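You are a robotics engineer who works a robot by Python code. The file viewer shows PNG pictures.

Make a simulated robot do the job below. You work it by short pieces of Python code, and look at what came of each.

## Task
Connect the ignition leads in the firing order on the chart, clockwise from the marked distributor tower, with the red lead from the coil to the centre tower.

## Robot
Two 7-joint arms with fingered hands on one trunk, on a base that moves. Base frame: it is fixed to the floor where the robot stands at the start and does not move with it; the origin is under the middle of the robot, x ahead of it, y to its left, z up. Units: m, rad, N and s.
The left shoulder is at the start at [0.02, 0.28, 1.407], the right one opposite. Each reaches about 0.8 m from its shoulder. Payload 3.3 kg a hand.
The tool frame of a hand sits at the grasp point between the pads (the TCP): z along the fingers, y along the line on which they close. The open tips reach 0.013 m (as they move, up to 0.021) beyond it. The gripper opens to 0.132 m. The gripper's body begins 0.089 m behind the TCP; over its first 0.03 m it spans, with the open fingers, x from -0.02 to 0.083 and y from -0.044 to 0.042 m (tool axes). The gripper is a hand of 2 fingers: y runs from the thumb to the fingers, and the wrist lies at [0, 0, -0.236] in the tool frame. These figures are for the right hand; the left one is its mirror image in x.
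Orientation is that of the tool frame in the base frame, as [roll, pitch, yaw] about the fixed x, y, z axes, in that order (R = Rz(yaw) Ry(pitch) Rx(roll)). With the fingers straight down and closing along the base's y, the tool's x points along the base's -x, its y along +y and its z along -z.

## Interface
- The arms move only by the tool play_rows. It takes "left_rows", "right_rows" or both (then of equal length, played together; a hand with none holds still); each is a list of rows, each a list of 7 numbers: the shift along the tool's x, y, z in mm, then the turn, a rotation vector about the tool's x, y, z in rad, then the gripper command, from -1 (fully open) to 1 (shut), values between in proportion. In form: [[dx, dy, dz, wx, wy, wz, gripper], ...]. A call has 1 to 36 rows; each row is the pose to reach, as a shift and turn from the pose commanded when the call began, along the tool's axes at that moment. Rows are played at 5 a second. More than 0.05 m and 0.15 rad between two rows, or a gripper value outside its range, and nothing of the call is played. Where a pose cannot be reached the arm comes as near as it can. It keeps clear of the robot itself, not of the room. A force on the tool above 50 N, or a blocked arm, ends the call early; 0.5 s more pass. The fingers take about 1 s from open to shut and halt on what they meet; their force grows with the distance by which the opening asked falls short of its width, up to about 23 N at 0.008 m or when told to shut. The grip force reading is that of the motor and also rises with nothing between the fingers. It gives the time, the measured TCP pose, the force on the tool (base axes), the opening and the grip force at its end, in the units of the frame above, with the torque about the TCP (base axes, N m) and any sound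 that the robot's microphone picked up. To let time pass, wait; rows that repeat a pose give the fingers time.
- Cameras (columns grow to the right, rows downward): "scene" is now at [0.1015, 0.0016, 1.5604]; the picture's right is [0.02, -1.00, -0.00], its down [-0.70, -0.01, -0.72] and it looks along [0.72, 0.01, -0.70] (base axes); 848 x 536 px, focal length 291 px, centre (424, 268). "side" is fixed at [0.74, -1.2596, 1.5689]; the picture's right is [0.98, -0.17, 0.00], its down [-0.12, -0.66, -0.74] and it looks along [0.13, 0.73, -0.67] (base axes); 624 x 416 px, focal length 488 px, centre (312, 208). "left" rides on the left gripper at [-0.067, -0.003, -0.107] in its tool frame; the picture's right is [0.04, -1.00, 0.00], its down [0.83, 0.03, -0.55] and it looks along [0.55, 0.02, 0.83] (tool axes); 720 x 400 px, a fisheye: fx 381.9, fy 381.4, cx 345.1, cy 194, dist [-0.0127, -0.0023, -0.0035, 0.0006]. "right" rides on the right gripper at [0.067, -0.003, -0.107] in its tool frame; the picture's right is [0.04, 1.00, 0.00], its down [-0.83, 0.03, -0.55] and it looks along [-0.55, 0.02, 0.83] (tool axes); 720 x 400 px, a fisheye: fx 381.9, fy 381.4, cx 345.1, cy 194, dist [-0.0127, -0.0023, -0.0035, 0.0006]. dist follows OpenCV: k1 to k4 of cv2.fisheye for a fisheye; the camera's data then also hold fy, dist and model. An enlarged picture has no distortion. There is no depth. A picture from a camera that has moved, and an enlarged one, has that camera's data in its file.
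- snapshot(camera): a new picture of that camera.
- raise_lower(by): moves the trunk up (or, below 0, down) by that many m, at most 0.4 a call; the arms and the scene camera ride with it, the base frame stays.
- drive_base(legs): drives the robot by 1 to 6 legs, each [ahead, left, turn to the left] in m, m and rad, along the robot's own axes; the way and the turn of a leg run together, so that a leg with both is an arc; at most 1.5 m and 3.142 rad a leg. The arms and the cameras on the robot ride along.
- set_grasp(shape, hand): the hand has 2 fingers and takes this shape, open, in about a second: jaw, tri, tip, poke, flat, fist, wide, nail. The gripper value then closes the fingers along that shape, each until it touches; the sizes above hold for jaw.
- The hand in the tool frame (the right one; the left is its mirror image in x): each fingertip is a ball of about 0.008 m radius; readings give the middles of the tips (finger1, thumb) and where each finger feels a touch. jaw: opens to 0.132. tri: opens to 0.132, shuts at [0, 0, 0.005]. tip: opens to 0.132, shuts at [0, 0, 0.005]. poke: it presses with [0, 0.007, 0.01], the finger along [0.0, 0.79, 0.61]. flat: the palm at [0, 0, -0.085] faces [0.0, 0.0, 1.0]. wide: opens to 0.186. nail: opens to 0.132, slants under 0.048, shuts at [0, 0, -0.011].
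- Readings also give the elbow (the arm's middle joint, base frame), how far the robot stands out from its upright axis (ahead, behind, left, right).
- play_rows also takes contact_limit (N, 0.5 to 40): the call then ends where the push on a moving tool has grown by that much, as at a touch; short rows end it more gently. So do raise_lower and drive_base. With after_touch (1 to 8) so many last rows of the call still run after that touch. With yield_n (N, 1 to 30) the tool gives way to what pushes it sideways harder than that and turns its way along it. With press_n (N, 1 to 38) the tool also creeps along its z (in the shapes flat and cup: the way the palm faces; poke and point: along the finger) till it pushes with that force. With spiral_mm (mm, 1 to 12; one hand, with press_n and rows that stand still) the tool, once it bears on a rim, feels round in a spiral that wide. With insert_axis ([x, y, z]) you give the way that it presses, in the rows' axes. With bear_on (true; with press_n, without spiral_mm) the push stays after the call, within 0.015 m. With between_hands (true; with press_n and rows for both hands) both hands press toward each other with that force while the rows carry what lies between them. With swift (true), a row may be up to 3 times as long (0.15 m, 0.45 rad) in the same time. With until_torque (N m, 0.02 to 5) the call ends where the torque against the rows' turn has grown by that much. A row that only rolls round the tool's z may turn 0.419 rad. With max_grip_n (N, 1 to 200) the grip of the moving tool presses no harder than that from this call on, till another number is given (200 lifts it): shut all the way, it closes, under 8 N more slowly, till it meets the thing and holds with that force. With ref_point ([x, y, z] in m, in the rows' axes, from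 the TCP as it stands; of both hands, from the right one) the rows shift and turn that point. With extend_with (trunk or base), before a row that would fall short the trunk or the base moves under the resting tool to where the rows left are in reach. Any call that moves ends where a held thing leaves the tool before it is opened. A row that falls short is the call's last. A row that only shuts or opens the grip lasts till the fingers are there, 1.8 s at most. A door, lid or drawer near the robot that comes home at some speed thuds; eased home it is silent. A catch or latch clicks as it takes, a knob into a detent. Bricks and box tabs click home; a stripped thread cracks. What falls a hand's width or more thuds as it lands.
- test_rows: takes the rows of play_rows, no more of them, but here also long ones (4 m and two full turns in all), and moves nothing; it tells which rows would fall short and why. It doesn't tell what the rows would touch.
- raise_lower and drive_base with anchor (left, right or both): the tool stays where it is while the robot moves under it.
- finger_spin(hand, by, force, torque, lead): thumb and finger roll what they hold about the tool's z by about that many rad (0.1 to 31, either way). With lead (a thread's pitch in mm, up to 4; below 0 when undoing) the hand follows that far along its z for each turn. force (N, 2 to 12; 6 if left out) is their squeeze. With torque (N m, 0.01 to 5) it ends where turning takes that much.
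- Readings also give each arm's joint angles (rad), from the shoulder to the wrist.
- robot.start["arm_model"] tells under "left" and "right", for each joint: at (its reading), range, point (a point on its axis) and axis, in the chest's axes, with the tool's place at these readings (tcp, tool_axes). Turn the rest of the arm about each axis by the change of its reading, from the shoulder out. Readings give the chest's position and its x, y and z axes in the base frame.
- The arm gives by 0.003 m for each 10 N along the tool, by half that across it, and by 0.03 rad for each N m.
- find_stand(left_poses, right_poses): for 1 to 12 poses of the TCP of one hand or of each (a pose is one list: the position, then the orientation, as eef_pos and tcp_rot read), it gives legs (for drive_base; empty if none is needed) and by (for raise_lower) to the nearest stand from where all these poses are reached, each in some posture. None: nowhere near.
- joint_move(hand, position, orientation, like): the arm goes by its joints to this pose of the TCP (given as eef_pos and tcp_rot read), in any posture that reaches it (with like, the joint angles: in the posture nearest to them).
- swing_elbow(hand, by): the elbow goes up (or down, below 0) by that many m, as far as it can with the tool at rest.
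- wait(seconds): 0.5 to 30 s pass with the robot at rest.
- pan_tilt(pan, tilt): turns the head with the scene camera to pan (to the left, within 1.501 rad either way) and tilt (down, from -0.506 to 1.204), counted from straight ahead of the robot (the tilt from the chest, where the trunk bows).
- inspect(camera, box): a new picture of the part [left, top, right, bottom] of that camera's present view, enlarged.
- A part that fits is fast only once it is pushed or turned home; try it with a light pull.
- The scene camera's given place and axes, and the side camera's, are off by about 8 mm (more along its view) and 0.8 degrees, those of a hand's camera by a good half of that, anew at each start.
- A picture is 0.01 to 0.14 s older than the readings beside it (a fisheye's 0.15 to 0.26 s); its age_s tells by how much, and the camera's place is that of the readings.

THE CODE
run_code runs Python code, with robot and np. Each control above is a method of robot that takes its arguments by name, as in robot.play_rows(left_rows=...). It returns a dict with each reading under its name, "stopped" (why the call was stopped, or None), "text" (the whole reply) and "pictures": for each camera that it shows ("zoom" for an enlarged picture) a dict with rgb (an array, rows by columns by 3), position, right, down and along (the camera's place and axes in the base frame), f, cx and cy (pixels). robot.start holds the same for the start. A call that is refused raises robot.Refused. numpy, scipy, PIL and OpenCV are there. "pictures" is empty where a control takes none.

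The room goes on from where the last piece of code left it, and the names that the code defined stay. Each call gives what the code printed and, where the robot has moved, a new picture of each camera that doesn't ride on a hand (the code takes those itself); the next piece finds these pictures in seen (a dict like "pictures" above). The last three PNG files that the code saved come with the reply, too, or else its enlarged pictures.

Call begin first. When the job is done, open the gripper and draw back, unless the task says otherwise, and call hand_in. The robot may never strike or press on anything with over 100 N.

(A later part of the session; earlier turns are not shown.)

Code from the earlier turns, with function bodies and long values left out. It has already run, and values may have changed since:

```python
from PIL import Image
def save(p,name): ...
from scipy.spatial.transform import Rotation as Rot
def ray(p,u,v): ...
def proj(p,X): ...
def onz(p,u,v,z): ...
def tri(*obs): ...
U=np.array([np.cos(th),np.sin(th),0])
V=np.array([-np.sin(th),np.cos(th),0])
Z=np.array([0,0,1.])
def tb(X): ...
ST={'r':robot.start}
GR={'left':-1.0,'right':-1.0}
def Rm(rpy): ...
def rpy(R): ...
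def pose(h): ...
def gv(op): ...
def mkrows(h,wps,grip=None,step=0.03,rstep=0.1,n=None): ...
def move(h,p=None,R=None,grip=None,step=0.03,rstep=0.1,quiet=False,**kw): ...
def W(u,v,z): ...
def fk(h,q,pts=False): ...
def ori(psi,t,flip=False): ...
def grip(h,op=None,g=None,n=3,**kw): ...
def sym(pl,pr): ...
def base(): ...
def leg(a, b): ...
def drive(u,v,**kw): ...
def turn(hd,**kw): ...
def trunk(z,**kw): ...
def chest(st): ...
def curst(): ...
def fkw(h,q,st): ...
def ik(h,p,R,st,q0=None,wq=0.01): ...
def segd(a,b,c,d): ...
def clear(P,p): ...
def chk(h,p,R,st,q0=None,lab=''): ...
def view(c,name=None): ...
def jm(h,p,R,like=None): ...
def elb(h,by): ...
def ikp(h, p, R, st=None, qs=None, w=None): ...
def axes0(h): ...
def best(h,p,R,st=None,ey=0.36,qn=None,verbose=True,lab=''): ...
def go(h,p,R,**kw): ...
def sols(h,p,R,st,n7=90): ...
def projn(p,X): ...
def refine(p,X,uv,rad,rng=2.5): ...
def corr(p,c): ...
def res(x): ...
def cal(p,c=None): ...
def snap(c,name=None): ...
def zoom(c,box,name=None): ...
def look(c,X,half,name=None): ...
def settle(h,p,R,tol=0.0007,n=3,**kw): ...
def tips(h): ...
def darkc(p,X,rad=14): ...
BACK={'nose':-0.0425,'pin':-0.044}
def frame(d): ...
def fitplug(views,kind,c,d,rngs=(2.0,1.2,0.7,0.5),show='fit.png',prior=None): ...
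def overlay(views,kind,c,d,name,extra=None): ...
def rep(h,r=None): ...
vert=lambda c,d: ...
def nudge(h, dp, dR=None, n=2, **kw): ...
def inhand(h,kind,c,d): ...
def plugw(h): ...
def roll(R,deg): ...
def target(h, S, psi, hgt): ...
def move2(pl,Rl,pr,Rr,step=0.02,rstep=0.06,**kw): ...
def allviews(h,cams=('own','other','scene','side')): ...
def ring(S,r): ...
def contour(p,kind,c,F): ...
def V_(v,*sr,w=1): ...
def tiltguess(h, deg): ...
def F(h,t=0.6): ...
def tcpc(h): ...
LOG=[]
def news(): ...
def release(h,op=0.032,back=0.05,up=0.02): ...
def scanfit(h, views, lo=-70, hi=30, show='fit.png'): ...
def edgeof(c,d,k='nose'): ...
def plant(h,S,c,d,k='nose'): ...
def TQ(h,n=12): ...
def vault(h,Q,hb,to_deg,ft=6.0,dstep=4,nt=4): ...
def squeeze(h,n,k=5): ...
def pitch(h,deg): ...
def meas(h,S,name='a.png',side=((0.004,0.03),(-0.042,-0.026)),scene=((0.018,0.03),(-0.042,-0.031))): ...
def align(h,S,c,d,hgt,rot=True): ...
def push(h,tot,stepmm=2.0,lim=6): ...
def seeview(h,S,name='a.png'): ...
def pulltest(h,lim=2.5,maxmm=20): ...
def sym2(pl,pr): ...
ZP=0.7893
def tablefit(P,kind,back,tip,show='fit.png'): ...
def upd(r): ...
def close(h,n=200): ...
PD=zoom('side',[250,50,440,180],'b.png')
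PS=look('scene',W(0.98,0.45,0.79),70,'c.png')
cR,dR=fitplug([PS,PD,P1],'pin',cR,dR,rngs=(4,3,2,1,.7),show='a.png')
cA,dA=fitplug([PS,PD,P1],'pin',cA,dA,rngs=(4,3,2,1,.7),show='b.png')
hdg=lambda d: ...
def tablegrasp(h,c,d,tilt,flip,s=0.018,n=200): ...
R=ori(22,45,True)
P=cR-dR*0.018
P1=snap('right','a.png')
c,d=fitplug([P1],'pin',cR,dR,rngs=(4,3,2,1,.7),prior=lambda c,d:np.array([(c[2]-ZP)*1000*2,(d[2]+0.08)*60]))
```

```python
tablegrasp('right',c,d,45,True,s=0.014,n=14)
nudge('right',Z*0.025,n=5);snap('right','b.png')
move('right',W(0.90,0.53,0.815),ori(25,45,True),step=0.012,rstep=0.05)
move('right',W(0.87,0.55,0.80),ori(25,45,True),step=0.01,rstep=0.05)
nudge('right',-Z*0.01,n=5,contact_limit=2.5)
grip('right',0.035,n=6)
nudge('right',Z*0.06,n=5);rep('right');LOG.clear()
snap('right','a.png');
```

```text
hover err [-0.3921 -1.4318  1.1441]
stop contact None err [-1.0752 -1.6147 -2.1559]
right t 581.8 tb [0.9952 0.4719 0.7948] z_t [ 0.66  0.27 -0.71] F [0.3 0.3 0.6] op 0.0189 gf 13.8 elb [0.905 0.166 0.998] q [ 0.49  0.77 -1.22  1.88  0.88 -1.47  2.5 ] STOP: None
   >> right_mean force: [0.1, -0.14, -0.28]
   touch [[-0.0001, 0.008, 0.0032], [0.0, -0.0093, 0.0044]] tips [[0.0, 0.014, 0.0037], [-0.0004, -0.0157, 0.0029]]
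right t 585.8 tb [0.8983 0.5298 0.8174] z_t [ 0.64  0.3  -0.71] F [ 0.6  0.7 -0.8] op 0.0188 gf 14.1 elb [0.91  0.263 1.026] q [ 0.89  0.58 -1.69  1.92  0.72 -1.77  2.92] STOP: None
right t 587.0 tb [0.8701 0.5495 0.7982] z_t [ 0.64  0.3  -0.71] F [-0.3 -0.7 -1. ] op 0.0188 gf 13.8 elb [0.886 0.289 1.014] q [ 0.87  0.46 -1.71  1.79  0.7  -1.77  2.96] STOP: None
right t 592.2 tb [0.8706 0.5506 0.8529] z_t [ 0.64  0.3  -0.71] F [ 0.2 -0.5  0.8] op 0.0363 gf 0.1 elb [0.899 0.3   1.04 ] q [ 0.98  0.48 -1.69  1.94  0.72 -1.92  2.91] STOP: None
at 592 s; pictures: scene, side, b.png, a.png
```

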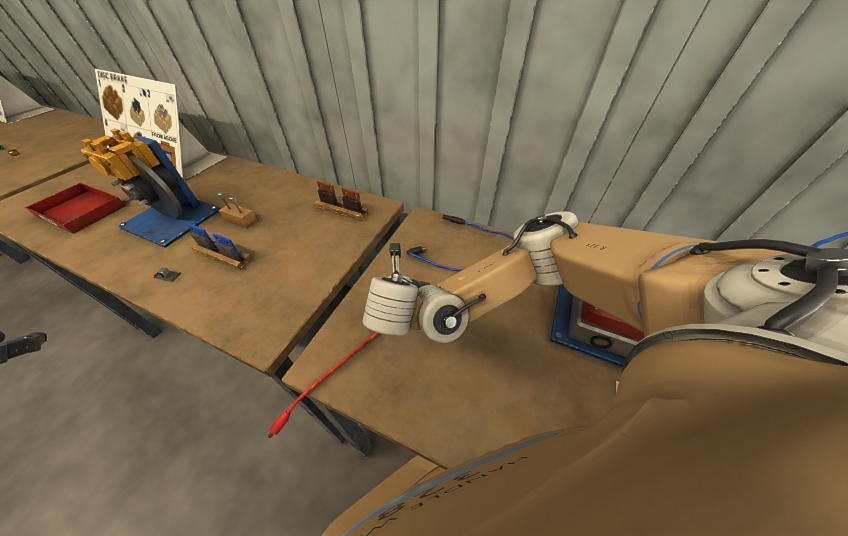

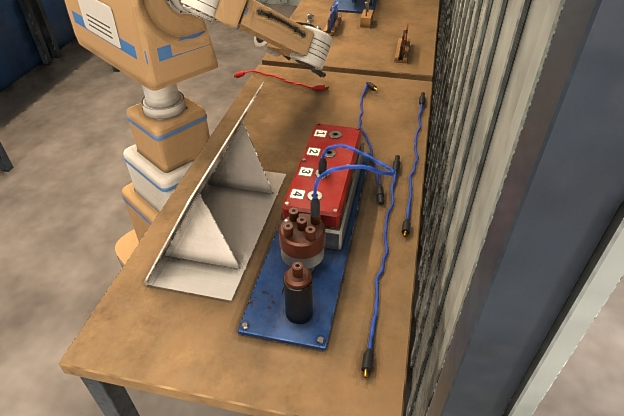

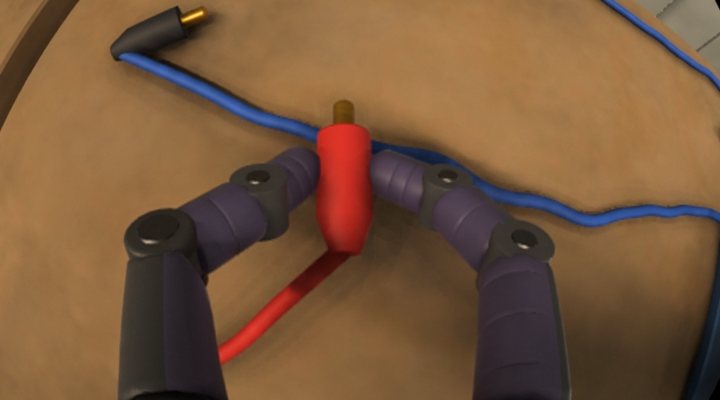

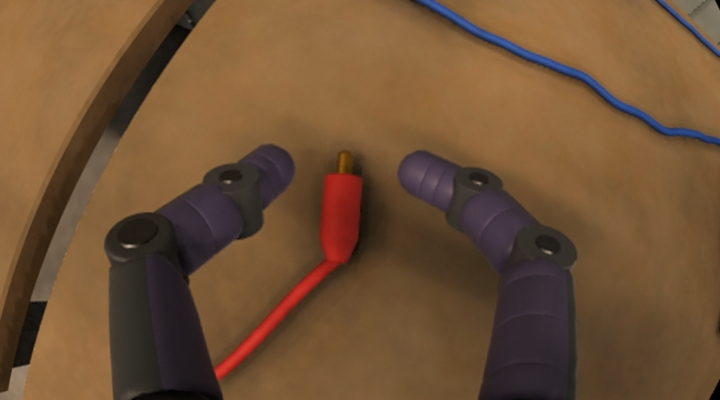

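```python
P1=snap('right');d=snap('side');s=snap('scene')
print('blue',[tb(onz(P1,*p,0.783)).round(3)[:2].tolist() for p in [(420,2),(500,45),(585,78),(665,130),(718,142)]])
print('blue side',[tb(onz(d,*p,0.783)).round(3)[:2].tolist() for p in [(364,92),(361,110),(360,128),(370,150)]])
print('R1',tb(tri((d,238,75),(s,277,427))[0]))
c,d=tablefit(P1,'pin',(340,263),(345,152))
for tgt,hd_ in (((0.95,0.42),25),((0.95,0.42),50),((0.93,0.38),60),((0.90,0.33),70)):
    best('right',W(*tgt,0.795),ori(hd_,45,True),lab=str((tgt,hd_)),qn=ST['r']['right_joint angles'])
```

```text
blue [[1.018, 0.565], [1.015, 0.505], [1.03, 0.438], [1.038, 0.351], [1.078, 0.266]]
blue side [[1.015, 0.566], [1.023, 0.453], [1.036, 0.352], [1.08, 0.248]]
R1 [0.5457 0.6514 0.7477]
len 0.05648451125970186
fit pin face [0.8854 0.5558 0.7894] dir [ 0.931  0.365 -0.001] med res mm 0.26
heading 21.387697950663174
((0.95, 0.42), 25)   best right mg 0.16 q [ 1.07  0.82 -2.29  2.1   1.23 -1.58  2.85] elb [0.95 0.21 1.08] wr [0.8  0.35 0.96] chart [0.144, 0.164, 0.196, 0.263] fkerr 0.0010
((0.95, 0.42), 50)   best right mg 0.32 q [-0.19  1.02 -0.55  2.18  0.13 -1.    2.68] elb [0.89 0.03 1.03] wr [0.84 0.29 0.96] chart [0.03, 0.04, 0.142, 0.208] fkerr 0.0005
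((0.93, 0.38), 60)   best right mg 0.26 q [ 0.81  1.36 -2.03  2.25  0.62 -0.77  2.75] elb [0.95 0.07 1.13] wr [0.85 0.24 0.96] chart [0.124, 0.071, 0.093, 0.154] fkerr 0.0007
((0.9, 0.33), 70)   best right mg 0.22 q [-0.72  1.46 -0.6   2.29  0.58 -0.48  2.51] elb [0.92 0.   1.15] wr [0.84 0.17 0.96] chart [0.131, 0.024, 0.034, 0.093] fkerr 0.0005
at 592 s; pictures: fit.png
```

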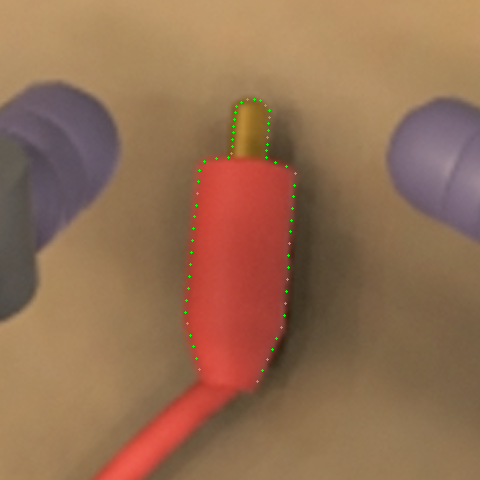

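```python
tablegrasp('right',c,d,45,True,s=0.015,n=14)
nudge('right',Z*0.03,n=5)
move('right',W(0.975,0.455,0.83),ori(25,45,True),step=0.01,rstep=0.05,contact_limit=6)
elb('right',0.04)
move('right',W(0.975,0.455,0.80),ori(25,45,True),step=0.01,rstep=0.05)
nudge('right',-Z*0.01,n=5,contact_limit=2.5);LOG.clear()
snap('right','a.png');
```

```text
hover err [ 0.1469 -0.8349 -0.3478]
stop contact [None, [-0.0057, -0.0275, 0.0139]] err [-0.6731 -0.982  -0.6436]
right t 600.5 tb [0.8695 0.551  0.7939] z_t [ 0.66  0.25 -0.71] F [-0.4 -0.2  0.6] op 0.0197 gf 13.7 elb [0.876 0.303 1.012] q [ 0.89  0.4  -1.74  1.73  0.8  -1.82  2.94] STOP: None
   >> right_mean force: [-0.09, 0.16, 0.29]
   touch [[0.0, 0.0079, 0.0027], [-0.0002, -0.0091, 0.0029]] tips [[-0.0006, 0.0142, 0.0025], [-0.0001, -0.0154, 0.0022]]
right t 608.0 tb [0.9747 0.455  0.8295] z_t [ 0.64  0.3  -0.71] F [-0.  -0.7 -0.8] op 0.0179 gf 13.8 elb [0.939 0.166 1.045] q [ 0.72  0.92 -1.53  2.1   0.88 -1.59  2.66] STOP: None
right t 608.9 tb [0.9748 0.4553 0.8298] z_t [ 0.64  0.3  -0.71] F [ 0.1  0.8 -0.4] op 0.0179 gf 14.1 elb [0.946 0.203 1.062] q [ 0.95  0.85 -1.9   2.07  1.32 -1.63  2.47] STOP: None
   >> right hand out of reach, approached as far as the arm can: row 1
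right t 610.1 tb [0.9735 0.4547 0.7985] z_t [ 0.64  0.3  -0.71] F [0.5 0.1 0. ] op 0.0179 gf 13.9 elb [0.93  0.193 1.03 ] q [ 0.77  0.8  -1.73  1.97  1.33 -1.55  2.37] STOP: None
at 612 s; pictures: scene, side, a.png
```

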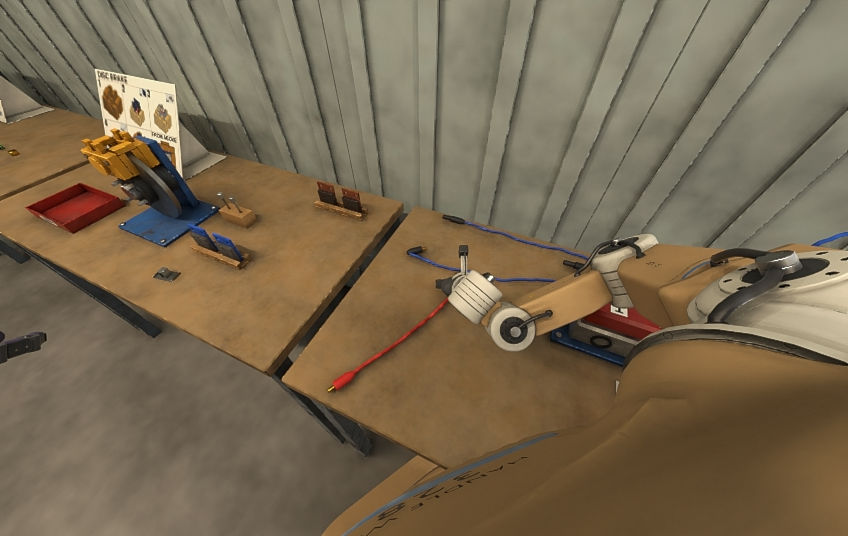

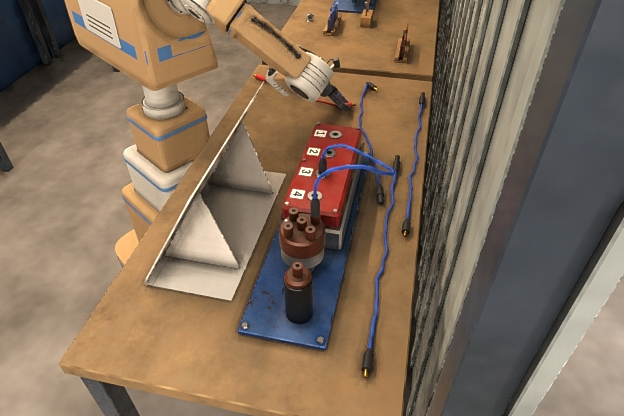

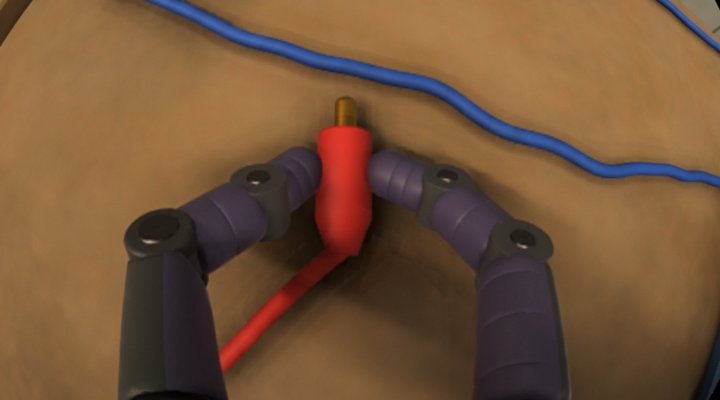

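```python
grip('right',0.035,n=6)
nudge('right',Z*0.04,n=4)
move('right',W(1.0,0.54,0.88),ori(25,45,True),step=0.015)
upd(robot.wait(seconds=0.5));P1=snap('right','a.png');PD=look('side',W(1.04,0.58,0.79),25,'b.png');news()
```

```text
right t 617.6 tb [0.9986 0.5394 0.8814] z_t [ 0.64  0.3  -0.71] F [-1.1 -0.6  0.3] op 0.0349 gf 0.1 elb [0.915 0.244 1.025] q [ 0.82  0.64 -1.3   1.84  1.2  -1.73  2.08] STOP: None
at 618 s; pictures: scene, side, a.png, b.png
```

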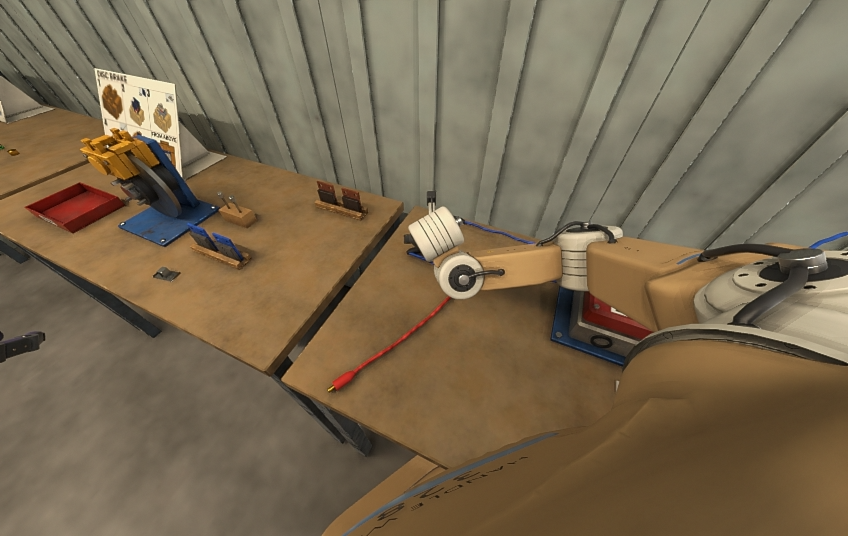

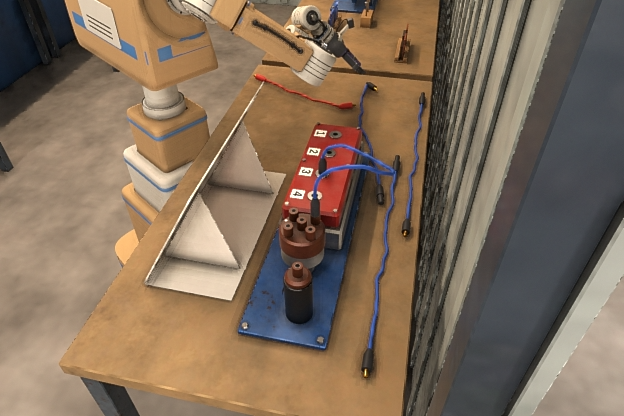

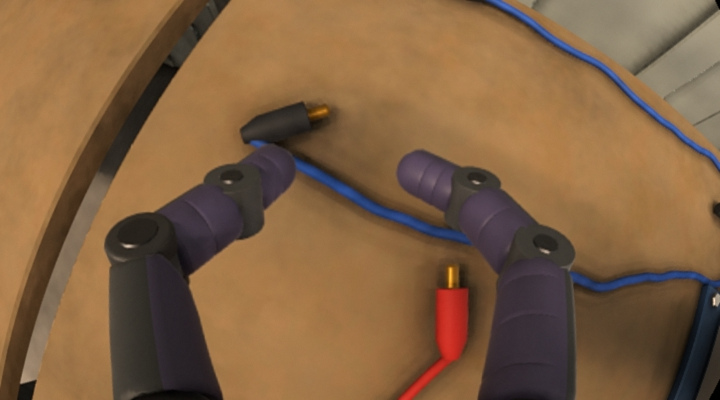

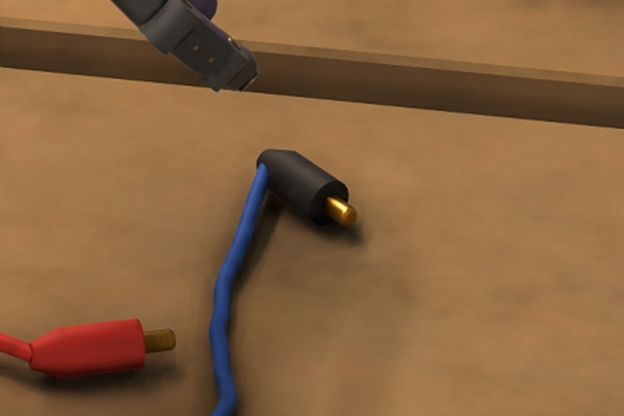

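```python
c,d=tablefit(P1,'pin',(243,135),(329,110));B=c+d*BACK['pin'];print('B',tb(B))
grip('right',0.085,n=6);tp=np.array(ST['r']['right_fingertips'][0]);print(tp)
def ballpose(ang,rad,z,psi):
    R=ori(psi,45,True);X=B+rad*(np.cos(np.radians(ang))*U+np.sin(np.radians(ang))*V);X[2]=z;return X-R@tp,R
path=[(-66,0.052,30),(-45,0.048,30),(-20,0.044,35),(5,0.042,42),(30,0.042,50),(52,0.042,55)]
for a_,r_,ps in path[::2]+path[-1:]: best('right',*ballpose(a_,r_,0.7925,ps),qn=ST['r']['right_joint angles'])
```

```text
len 0.054816596865980866
fit pin face [1.0448 0.586  0.7893] dir [ 0.714 -0.701 -0.001] med res mm 0.11
heading -44.47845584068026
B [1.0152 0.6151 0.7893]
[0.     0.0507 0.0047]
   best right mg 0.69 q [ 0.5   0.29 -0.68  1.38  0.52 -1.21  2.18] elb [0.82 0.27 0.96] wr [0.86 0.53 0.96] chart [0.157, 0.18, 0.38, 0.442] fkerr 0.0005
   best right mg 0.67 q [ 0.56  0.27 -0.59  1.25  0.25 -1.1   2.28] elb [0.83 0.28 0.97] wr [0.89 0.54 0.96] chart [0.166, 0.196, 0.395, 0.463] fkerr 0.0005
   best right mg 0.62 q [ 0.58  0.32 -0.53  1.24 -0.15 -0.95  2.38] elb [0.85 0.28 0.98] wr [0.9  0.54 0.96] chart [0.16, 0.191, 0.389, 0.46] fkerr 0.0004
   best right mg 0.62 q [ 0.59  0.33 -0.52  1.24 -0.24 -0.91  2.38] elb [0.85 0.27 0.98] wr [0.9  0.54 0.96] chart [0.16, 0.191, 0.389, 0.459] fkerr 0.0004
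at 620 s; pictures: scene, side, fit.png
```

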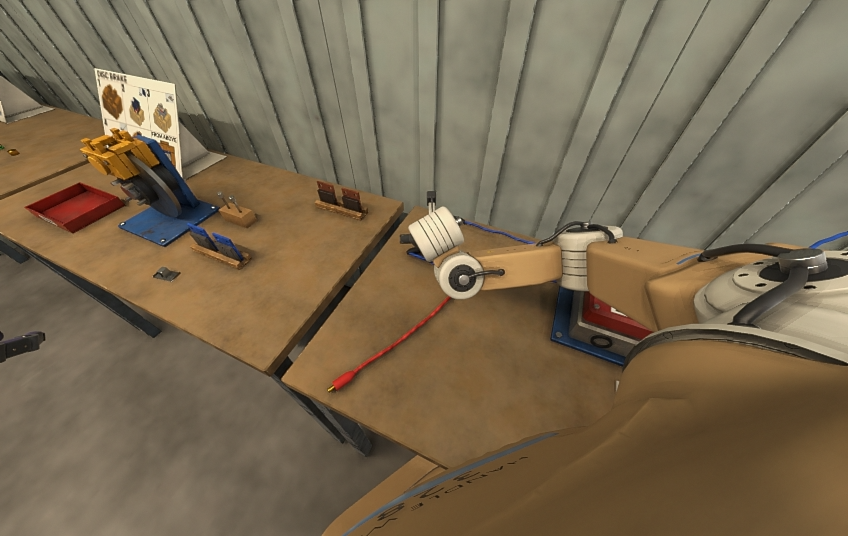

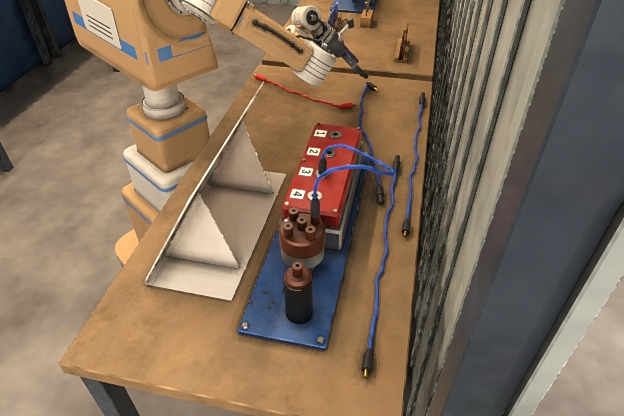

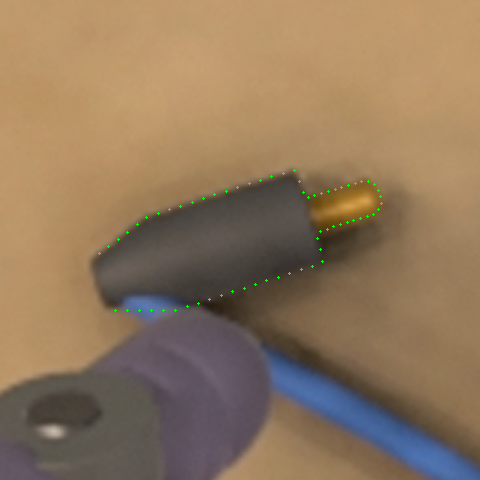

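```python
p,R=ballpose(-66,0.05,0.84,30);move('right',p,R,step=0.015)
p,R=ballpose(-66,0.05,0.7925,30);move('right',p,R,step=0.008,contact_limit=3)
ims=[snap('right')['rgb']]
for a_,r_,ps in [(-50,0.043,30),(-30,0.038,33),(-10,0.036,38),(10,0.036,44),(30,0.036,50),(50,0.036,55)]:
    move('right',*ballpose(a_,r_,0.7925,ps),step=0.006,contact_limit=4,quiet=True)
    if a_ in(-30,10,50): upd(robot.wait(seconds=0.5));ims.append(snap('right')['rgb'])
Image.fromarray(np.vstack([np.hstack(ims[:2]),np.hstack(ims[2:])])).save('a.png');rep('right');news()
```

```text
right t 622.5 tb [1.0069 0.6113 0.8428] z_t [ 0.61  0.35 -0.71] F [-0.2 -0.5 -0.4] op 0.0835 gf 0.0 elb [0.817 0.283 0.96 ] q [ 0.56  0.22 -0.67  1.48  0.91 -1.31  1.77] STOP: None
right t 624.9 tb [1.0078 0.6121 0.7952] z_t [ 0.61  0.35 -0.71] F [-0.3 -0.1  0.6] op 0.0835 gf 0.1 elb [0.797 0.279 0.944] q [ 0.48  0.15 -0.55  1.36  0.76 -1.12  1.82] STOP: None
right t 632.5 tb [0.9957 0.6685 0.7965] z_t [ 0.41  0.57 -0.71] F [-0.9 -0.2  0. ] op 0.0839 gf 0.0 elb [0.785 0.286 0.944] q [ 0.46  0.08 -0.18  1.32  0.06 -0.97  1.76] STOP: None
   >> right_mean force: [-0.04, 0.14, -0.01]
at 632 s; pictures: scene, side, a.png
```

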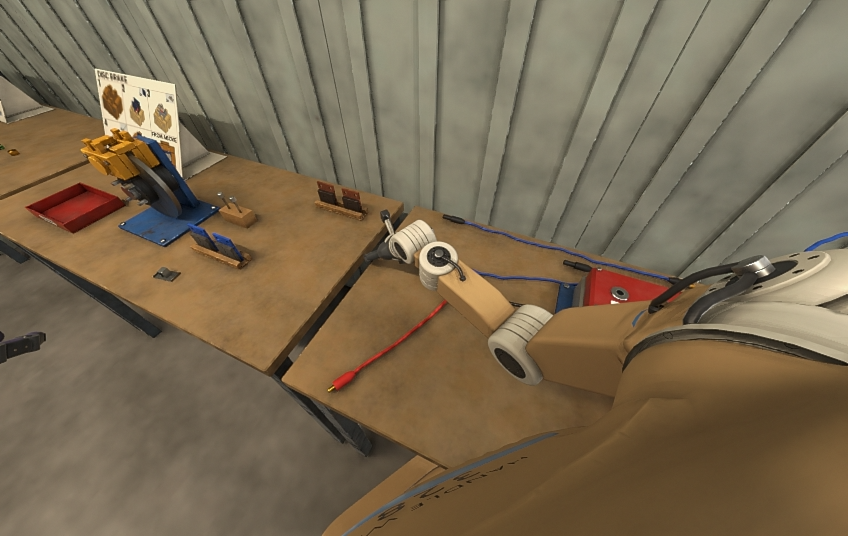

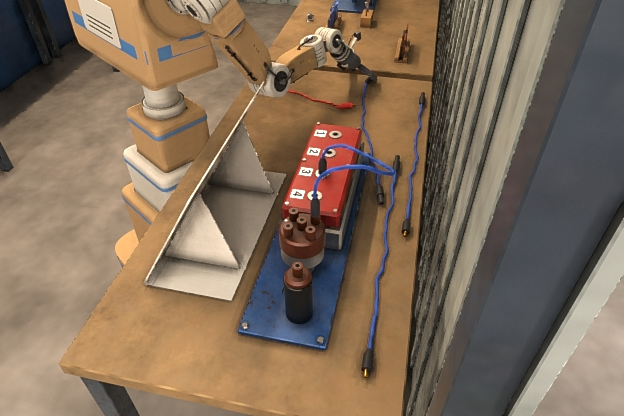

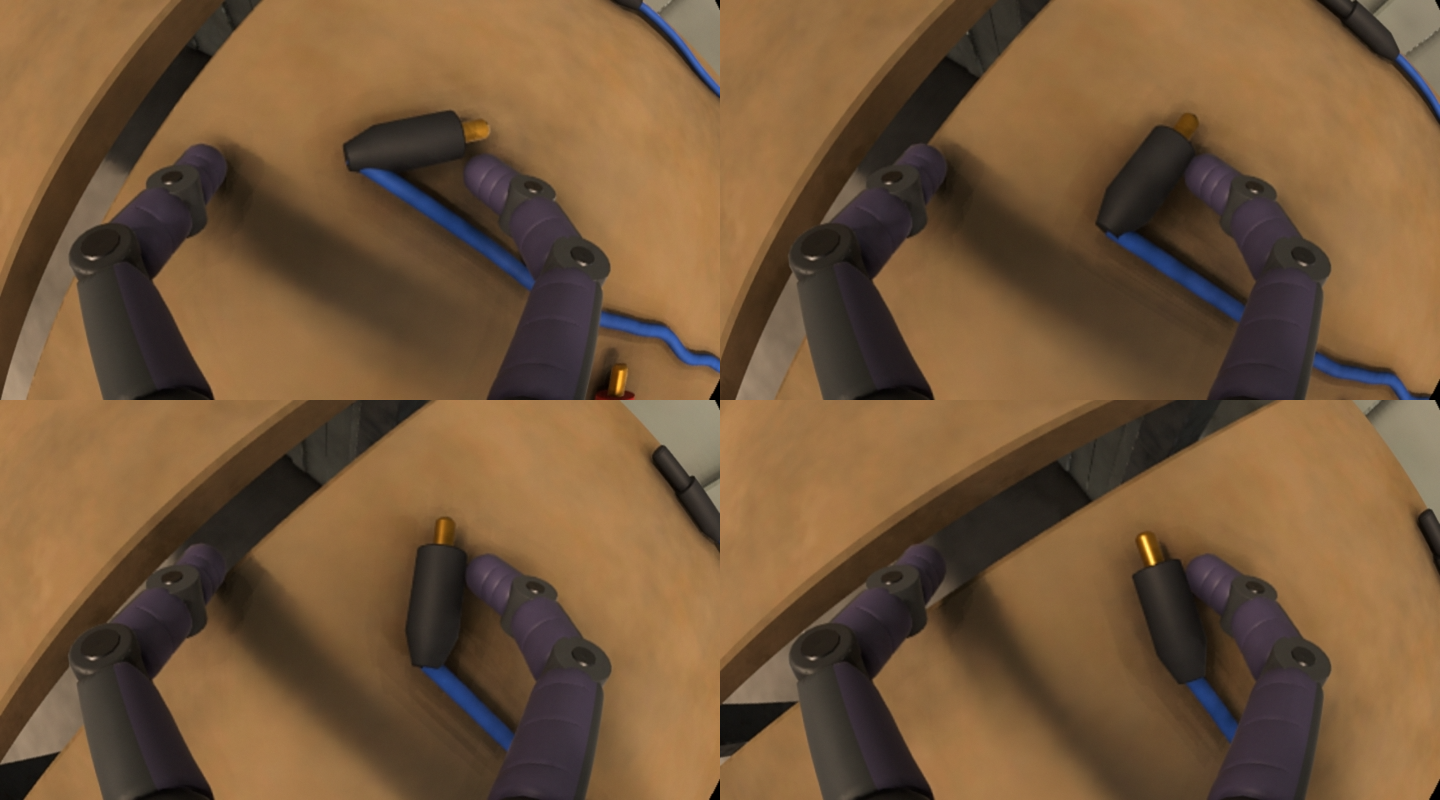

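```python
move('right',*ballpose(62,0.036,0.7925,58),step=0.004,contact_limit=4,quiet=True)
upd(robot.wait(seconds=0.5));P1=snap('right','b.png')
nudge('right',W(0.004,0,0.04),n=4)
move('right',W(1.02,0.63,0.84),ori(82,57,True),step=0.012,grip=gv(0.04))
upd(robot.wait(seconds=0.5));P1=snap('right','a.png');news()
```

```text
right t 636.7 tb [1.019  0.6308 0.8409] z_t [ 0.11  0.83 -0.54] F [-0.7  0.6  0.1] op 0.0408 gf 0.0 elb [0.812 0.264 0.949] q [ 0.47  0.14  0.5   1.3  -1.   -0.75  1.68] STOP: None
at 637 s; pictures: scene, side, b.png, a.png
```

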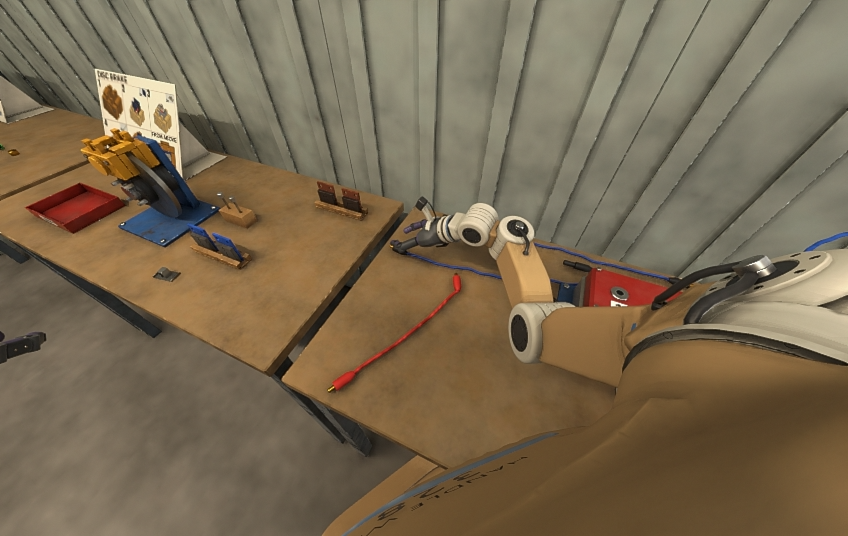

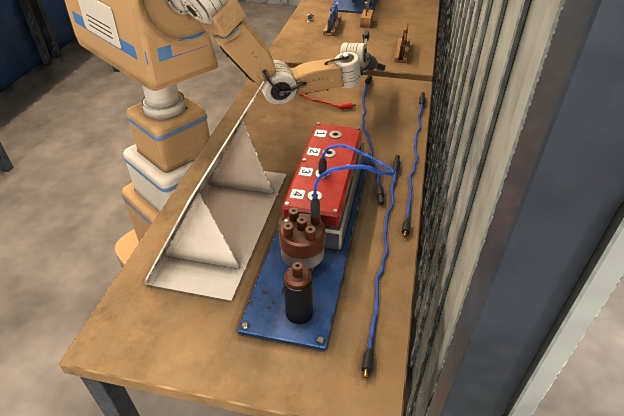

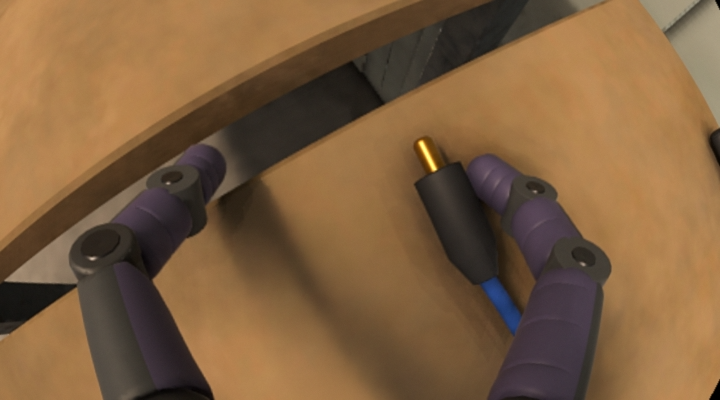

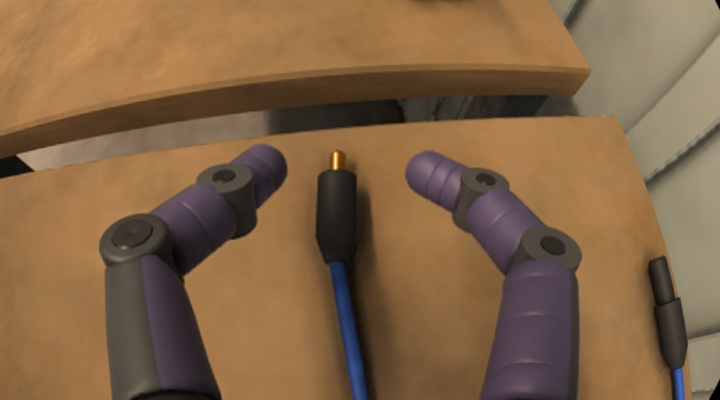

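```python
c,d=tablefit(P1,'pin',(336,261),(338,151))
R=tablegrasp('right',c,d,57,True,s=0.018)
a=snap('right')
nudge('right',Z*0.03,n=6);nudge('right',Z*0.09,n=8);rep('right');print(ST['r'].get('right_touch'))
b=snap('right');Image.fromarray(np.hstack([a['rgb'],b['rgb']])).save('a.png')
look('scene',pose('right')[0],45,'b.png');
```

```text
len 0.05541186189927498
fit pin face [1.0213 0.6549 0.7893] dir [ 0.135  0.991 -0.   ] med res mm 0.08
heading 82.26955659516769
hover err [-0.0052  1.3411  0.7185]
stop contact None err [-0.2651  0.8912 -0.7758]
right t 645.8 tb [1.0186 0.6322 0.7931] z_t [ 0.12  0.83 -0.55] F [-0.5 -0.8 -0.1] op 0.0181 gf 23.5 elb [0.813 0.26  0.946] q [ 0.45  0.14  0.45  1.14 -0.86 -0.63  1.52] STOP: None
   >> right_mean force: [-0.04, 0.03, -0.02]
   touch [[0.0004, 0.0083, 0.0027], [-0.0006, -0.0103, 0.0041]] tips [[-0.0002, 0.0117, 0.0027], [-0.0001, -0.016, 0.0027]]
right t 649.2 tb [1.0192 0.6328 0.9107] z_t [ 0.12  0.83 -0.55] F [-0.5 -0.1  0.4] op 0.0181 gf 23.1 elb [0.829 0.285 0.965] q [ 0.58  0.14  0.54  1.44 -1.26 -0.92  1.97] STOP: None
[[-0.0001, 0.0081, 0.0034], [-0.0003, -0.0111, 0.0034]]
at 649 s; pictures: scene, side, fit.png, a.png, b.png
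```

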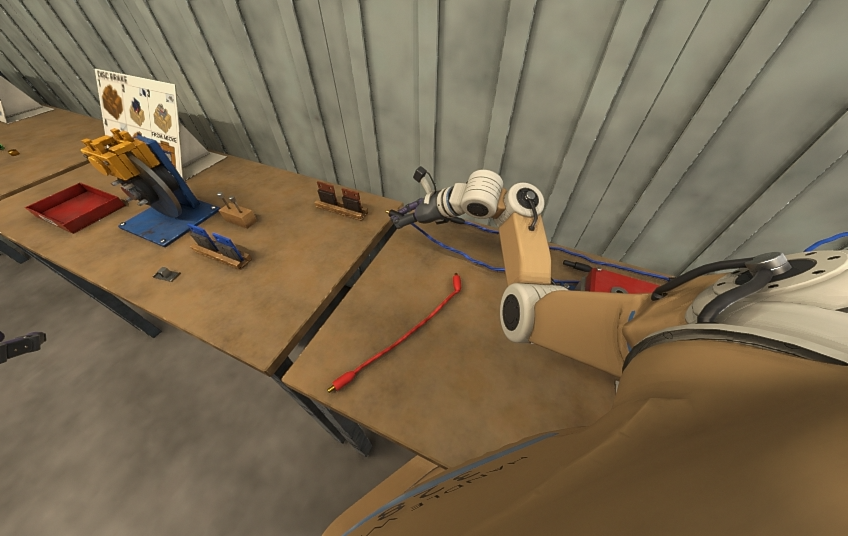

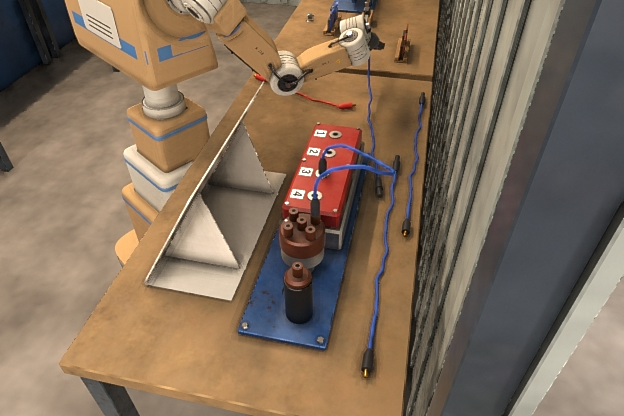

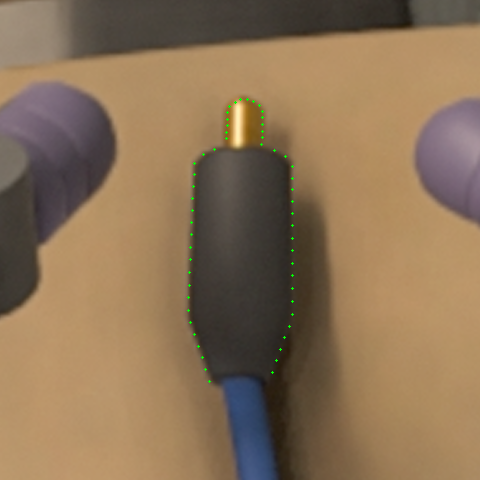

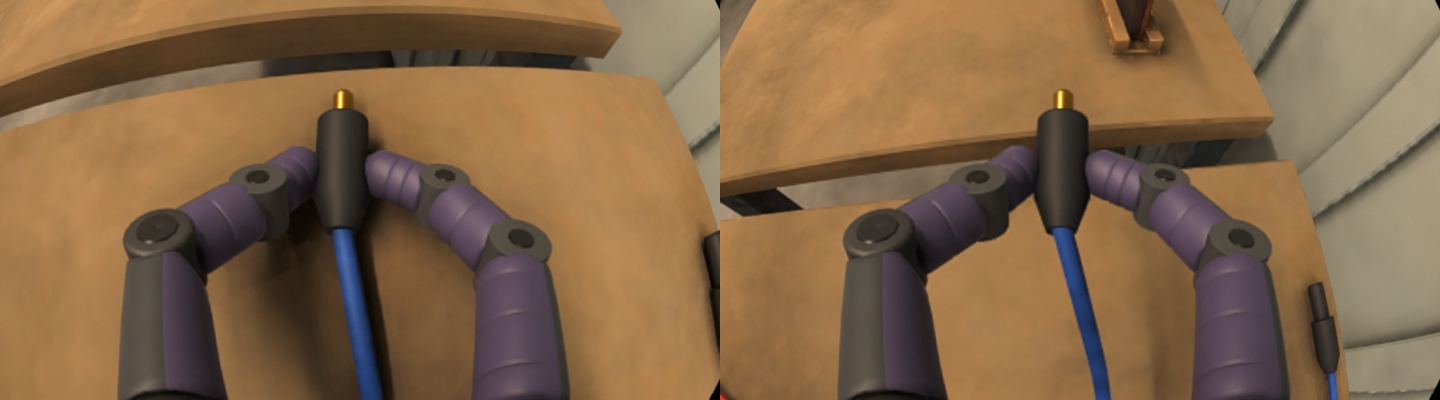

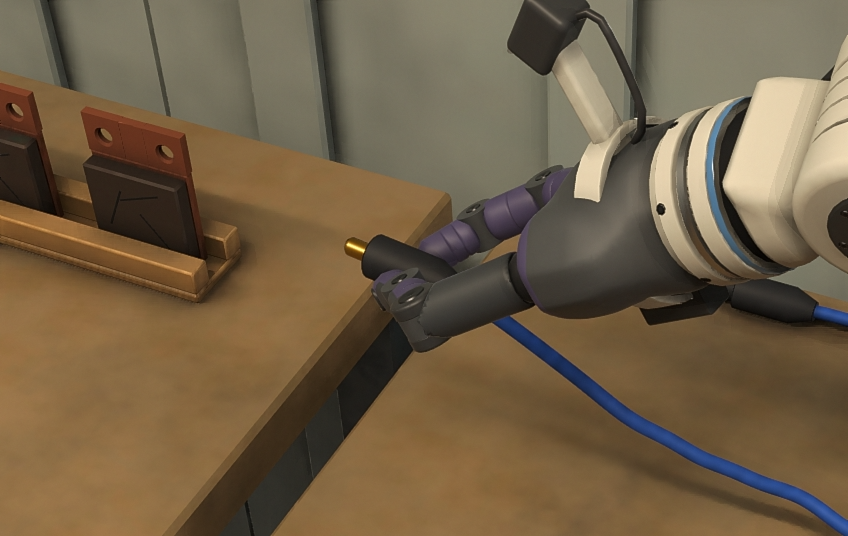

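```python
move('right',W(1.07,0.63,1.0),ori(75,75,True),step=0.012,rstep=0.05,contact_limit=6)
elb('right',0.06)
move('right',W(1.08,0.62,1.15),ori(65,95,True),step=0.012,rstep=0.05,contact_limit=6)
snap('right','a.png');news()
```

```text
right t 653.8 tb [1.0704 0.6295 1.0015] z_t [ 0.25  0.93 -0.26] F [-0.5 -1.2 -0.7] op 0.0181 gf 23.4 elb [0.827 0.288 0.964] q [ 0.6   0.13  0.66  1.52 -1.15 -0.72  1.91] STOP: None
right t 655.0 tb [1.0699 0.631  1.0009] z_t [ 0.24  0.94 -0.25] F [-0.3 -0.5 -0.1] op 0.0181 gf 23.3 elb [0.794 0.383 1.024] q [ 0.94 -0.18  1.35  1.46 -1.4  -1.17  1.43] STOP: None
right t 661.4 tb [1.0818 0.6206 1.1517] z_t [0.42 0.9  0.08] F [ 0.7  0.7 -1. ] op 0.0181 gf 23.1 elb [0.778 0.379 1.011] q [ 0.85 -0.21  1.    1.78 -1.16 -0.85  1.67] STOP: None
at 661 s; pictures: scene, side, a.png
```

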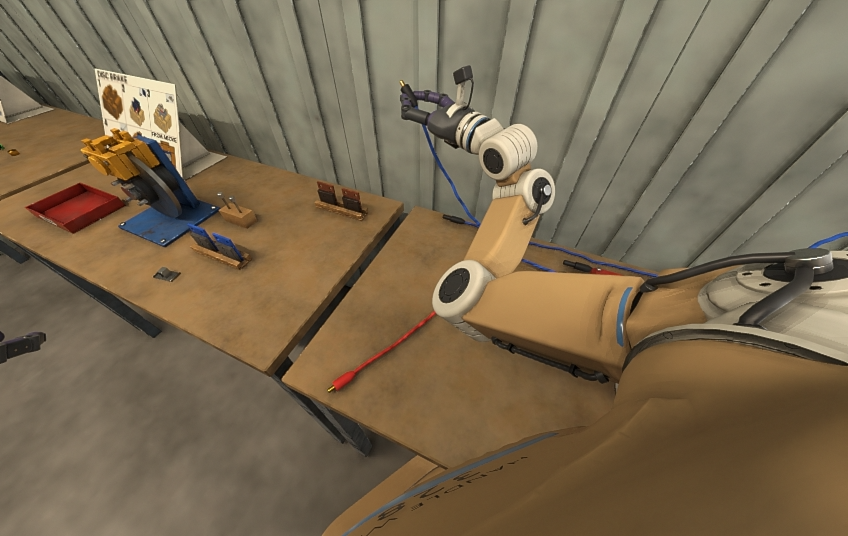

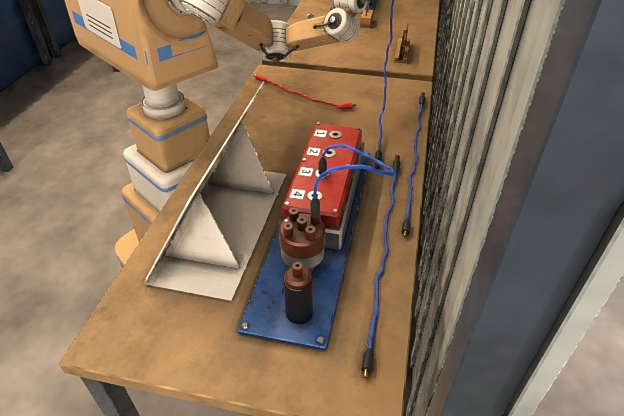

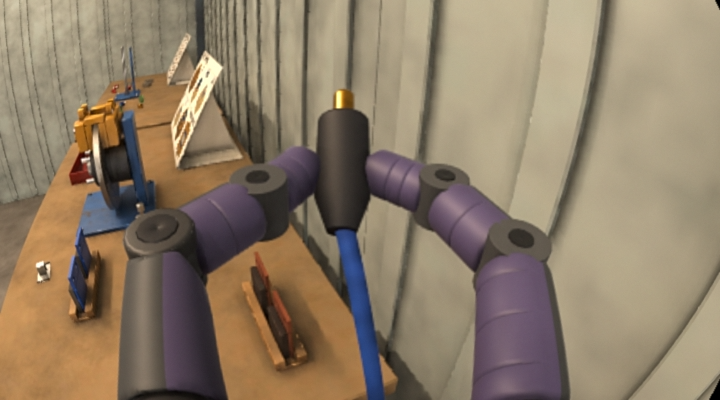

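```python
move('right',W(1.08,0.62,1.19),ori(65,100,True),step=0.012,rstep=0.05)
r=upd(robot.raise_lower(by=0.16,contact_limit=8));rep('right')
q=best('right',W(1.03,0.58,1.36),ori(70,110,True),ey=0.34)
print(base(),ST['r']['chest position'])
```

```text
right t 662.7 tb [1.0802 0.621  1.1879] z_t [0.41 0.89 0.17] F [-0.7 -0.1 -0.4] op 0.0181 gf 23.2 elb [0.783 0.381 1.019] q [ 0.88 -0.21  1.    1.78 -1.16 -0.79  1.68] STOP: None
right t 673.2 tb [1.0795 0.62   1.3488] z_t [0.41 0.89 0.17] F [-1.  -0.4 -0.3] op 0.0181 gf 22.8 elb [0.81  0.327 1.14 ] q [ 0.68  0.    0.65  1.8  -0.9  -0.65  1.86] STOP: None
   best right mg 0.52 q [ 0.44  0.12  0.56  1.99 -0.83 -0.36  2.08] elb [0.8  0.26 1.11] wr [0.95 0.37 1.28] chart [0.197, 0.197, 0.326, 0.395] fkerr 0.0005
[ 0.436   0.2971 58.1291] [0.5225, 0.1013, 1.3572]
at 673 s; pictures: scene, side
```

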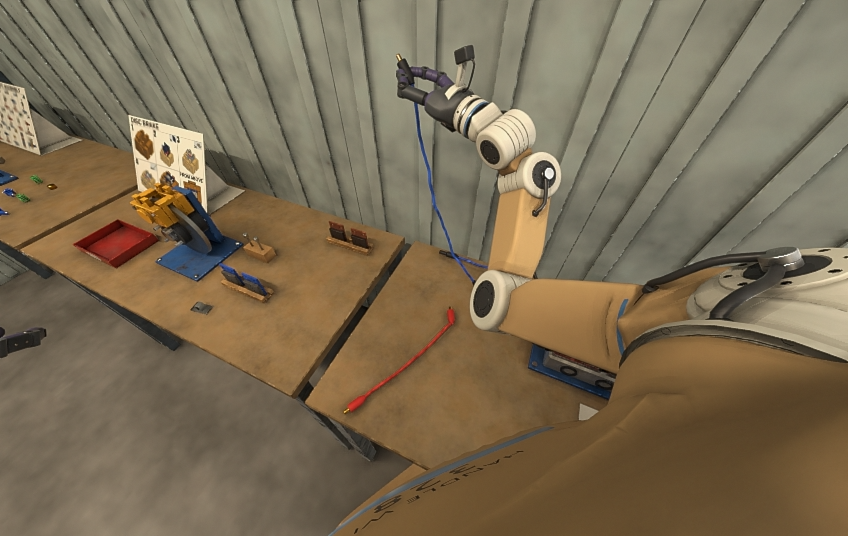

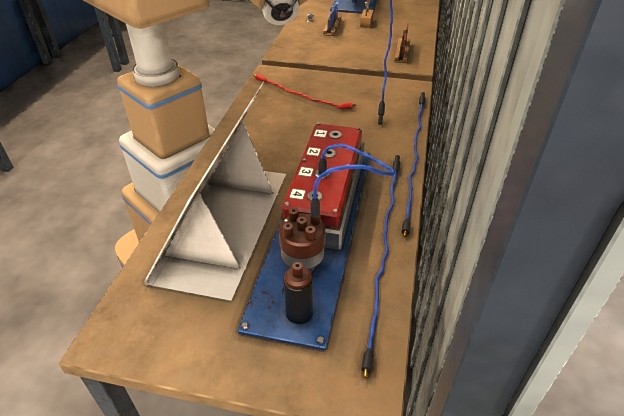

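```python
move('right',W(1.06,0.56,1.42),ori(70,115,True),step=0.01,rstep=0.05)
move('right',W(1.04,0.56,1.48),ori(80,120,True),step=0.005,rstep=0.04)
move('right',W(0.78,0.64,1.48),ori(120,125,True),step=0.008,rstep=0.04)
upd(robot.pan_tilt(pan=-0.1,tilt=0.9))
move('right',W(0.78,0.64,1.425),None,step=0.008)
upd(robot.wait(seconds=2));snap('scene','a.png')
move('right',W(0.78,0.64,1.475),None,step=0.003)
upd(robot.wait(seconds=8));news()
```

```text
right t 676.0 tb [1.0596 0.5598 1.4199] z_t [0.31 0.85 0.42] F [-0.1 -0.   0.1] op 0.0181 gf 23.1 elb [0.828 0.309 1.144] q [ 0.67  0.07  0.77  1.92 -1.07 -0.39  2.09] STOP: None
right t 679.0 tb [1.0392 0.5601 1.4806] z_t [0.15 0.86 0.5 ] F [-0.2 -0.8 -1.1] op 0.018 gf 22.6 elb [0.864 0.315 1.176] q [ 0.81  0.18  0.73  1.84 -1.17 -0.28  2.28] STOP: None
right t 686.3 tb [0.78   0.6413 1.481 ] z_t [-0.4   0.71  0.58] F [-0.4  0.  -1.2] op 0.018 gf 22.9 elb [0.784 0.36  1.156] q [ 0.73 -0.11  0.35  1.9  -1.17 -0.04  2.44] STOP: None
right t 689.6 tb [0.7809 0.6392 1.4243] z_t [-0.4   0.71  0.58] F [-0.5  0.2 -0.6] op 0.018 gf 23.4 elb [0.766 0.333 1.128] q [ 0.59 -0.11  0.36  1.87 -1.18  0.08  2.31] STOP: None
right t 695.8 tb [0.78   0.6394 1.4748] z_t [-0.41  0.71  0.57] F [-0.4  0.4 -0.2] op 0.018 gf 22.8 elb [0.784 0.355 1.152] q [ 0.71 -0.1   0.34  1.91 -1.16 -0.02  2.43] STOP: None
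at 704 s; pictures: scene, side, a.png
```

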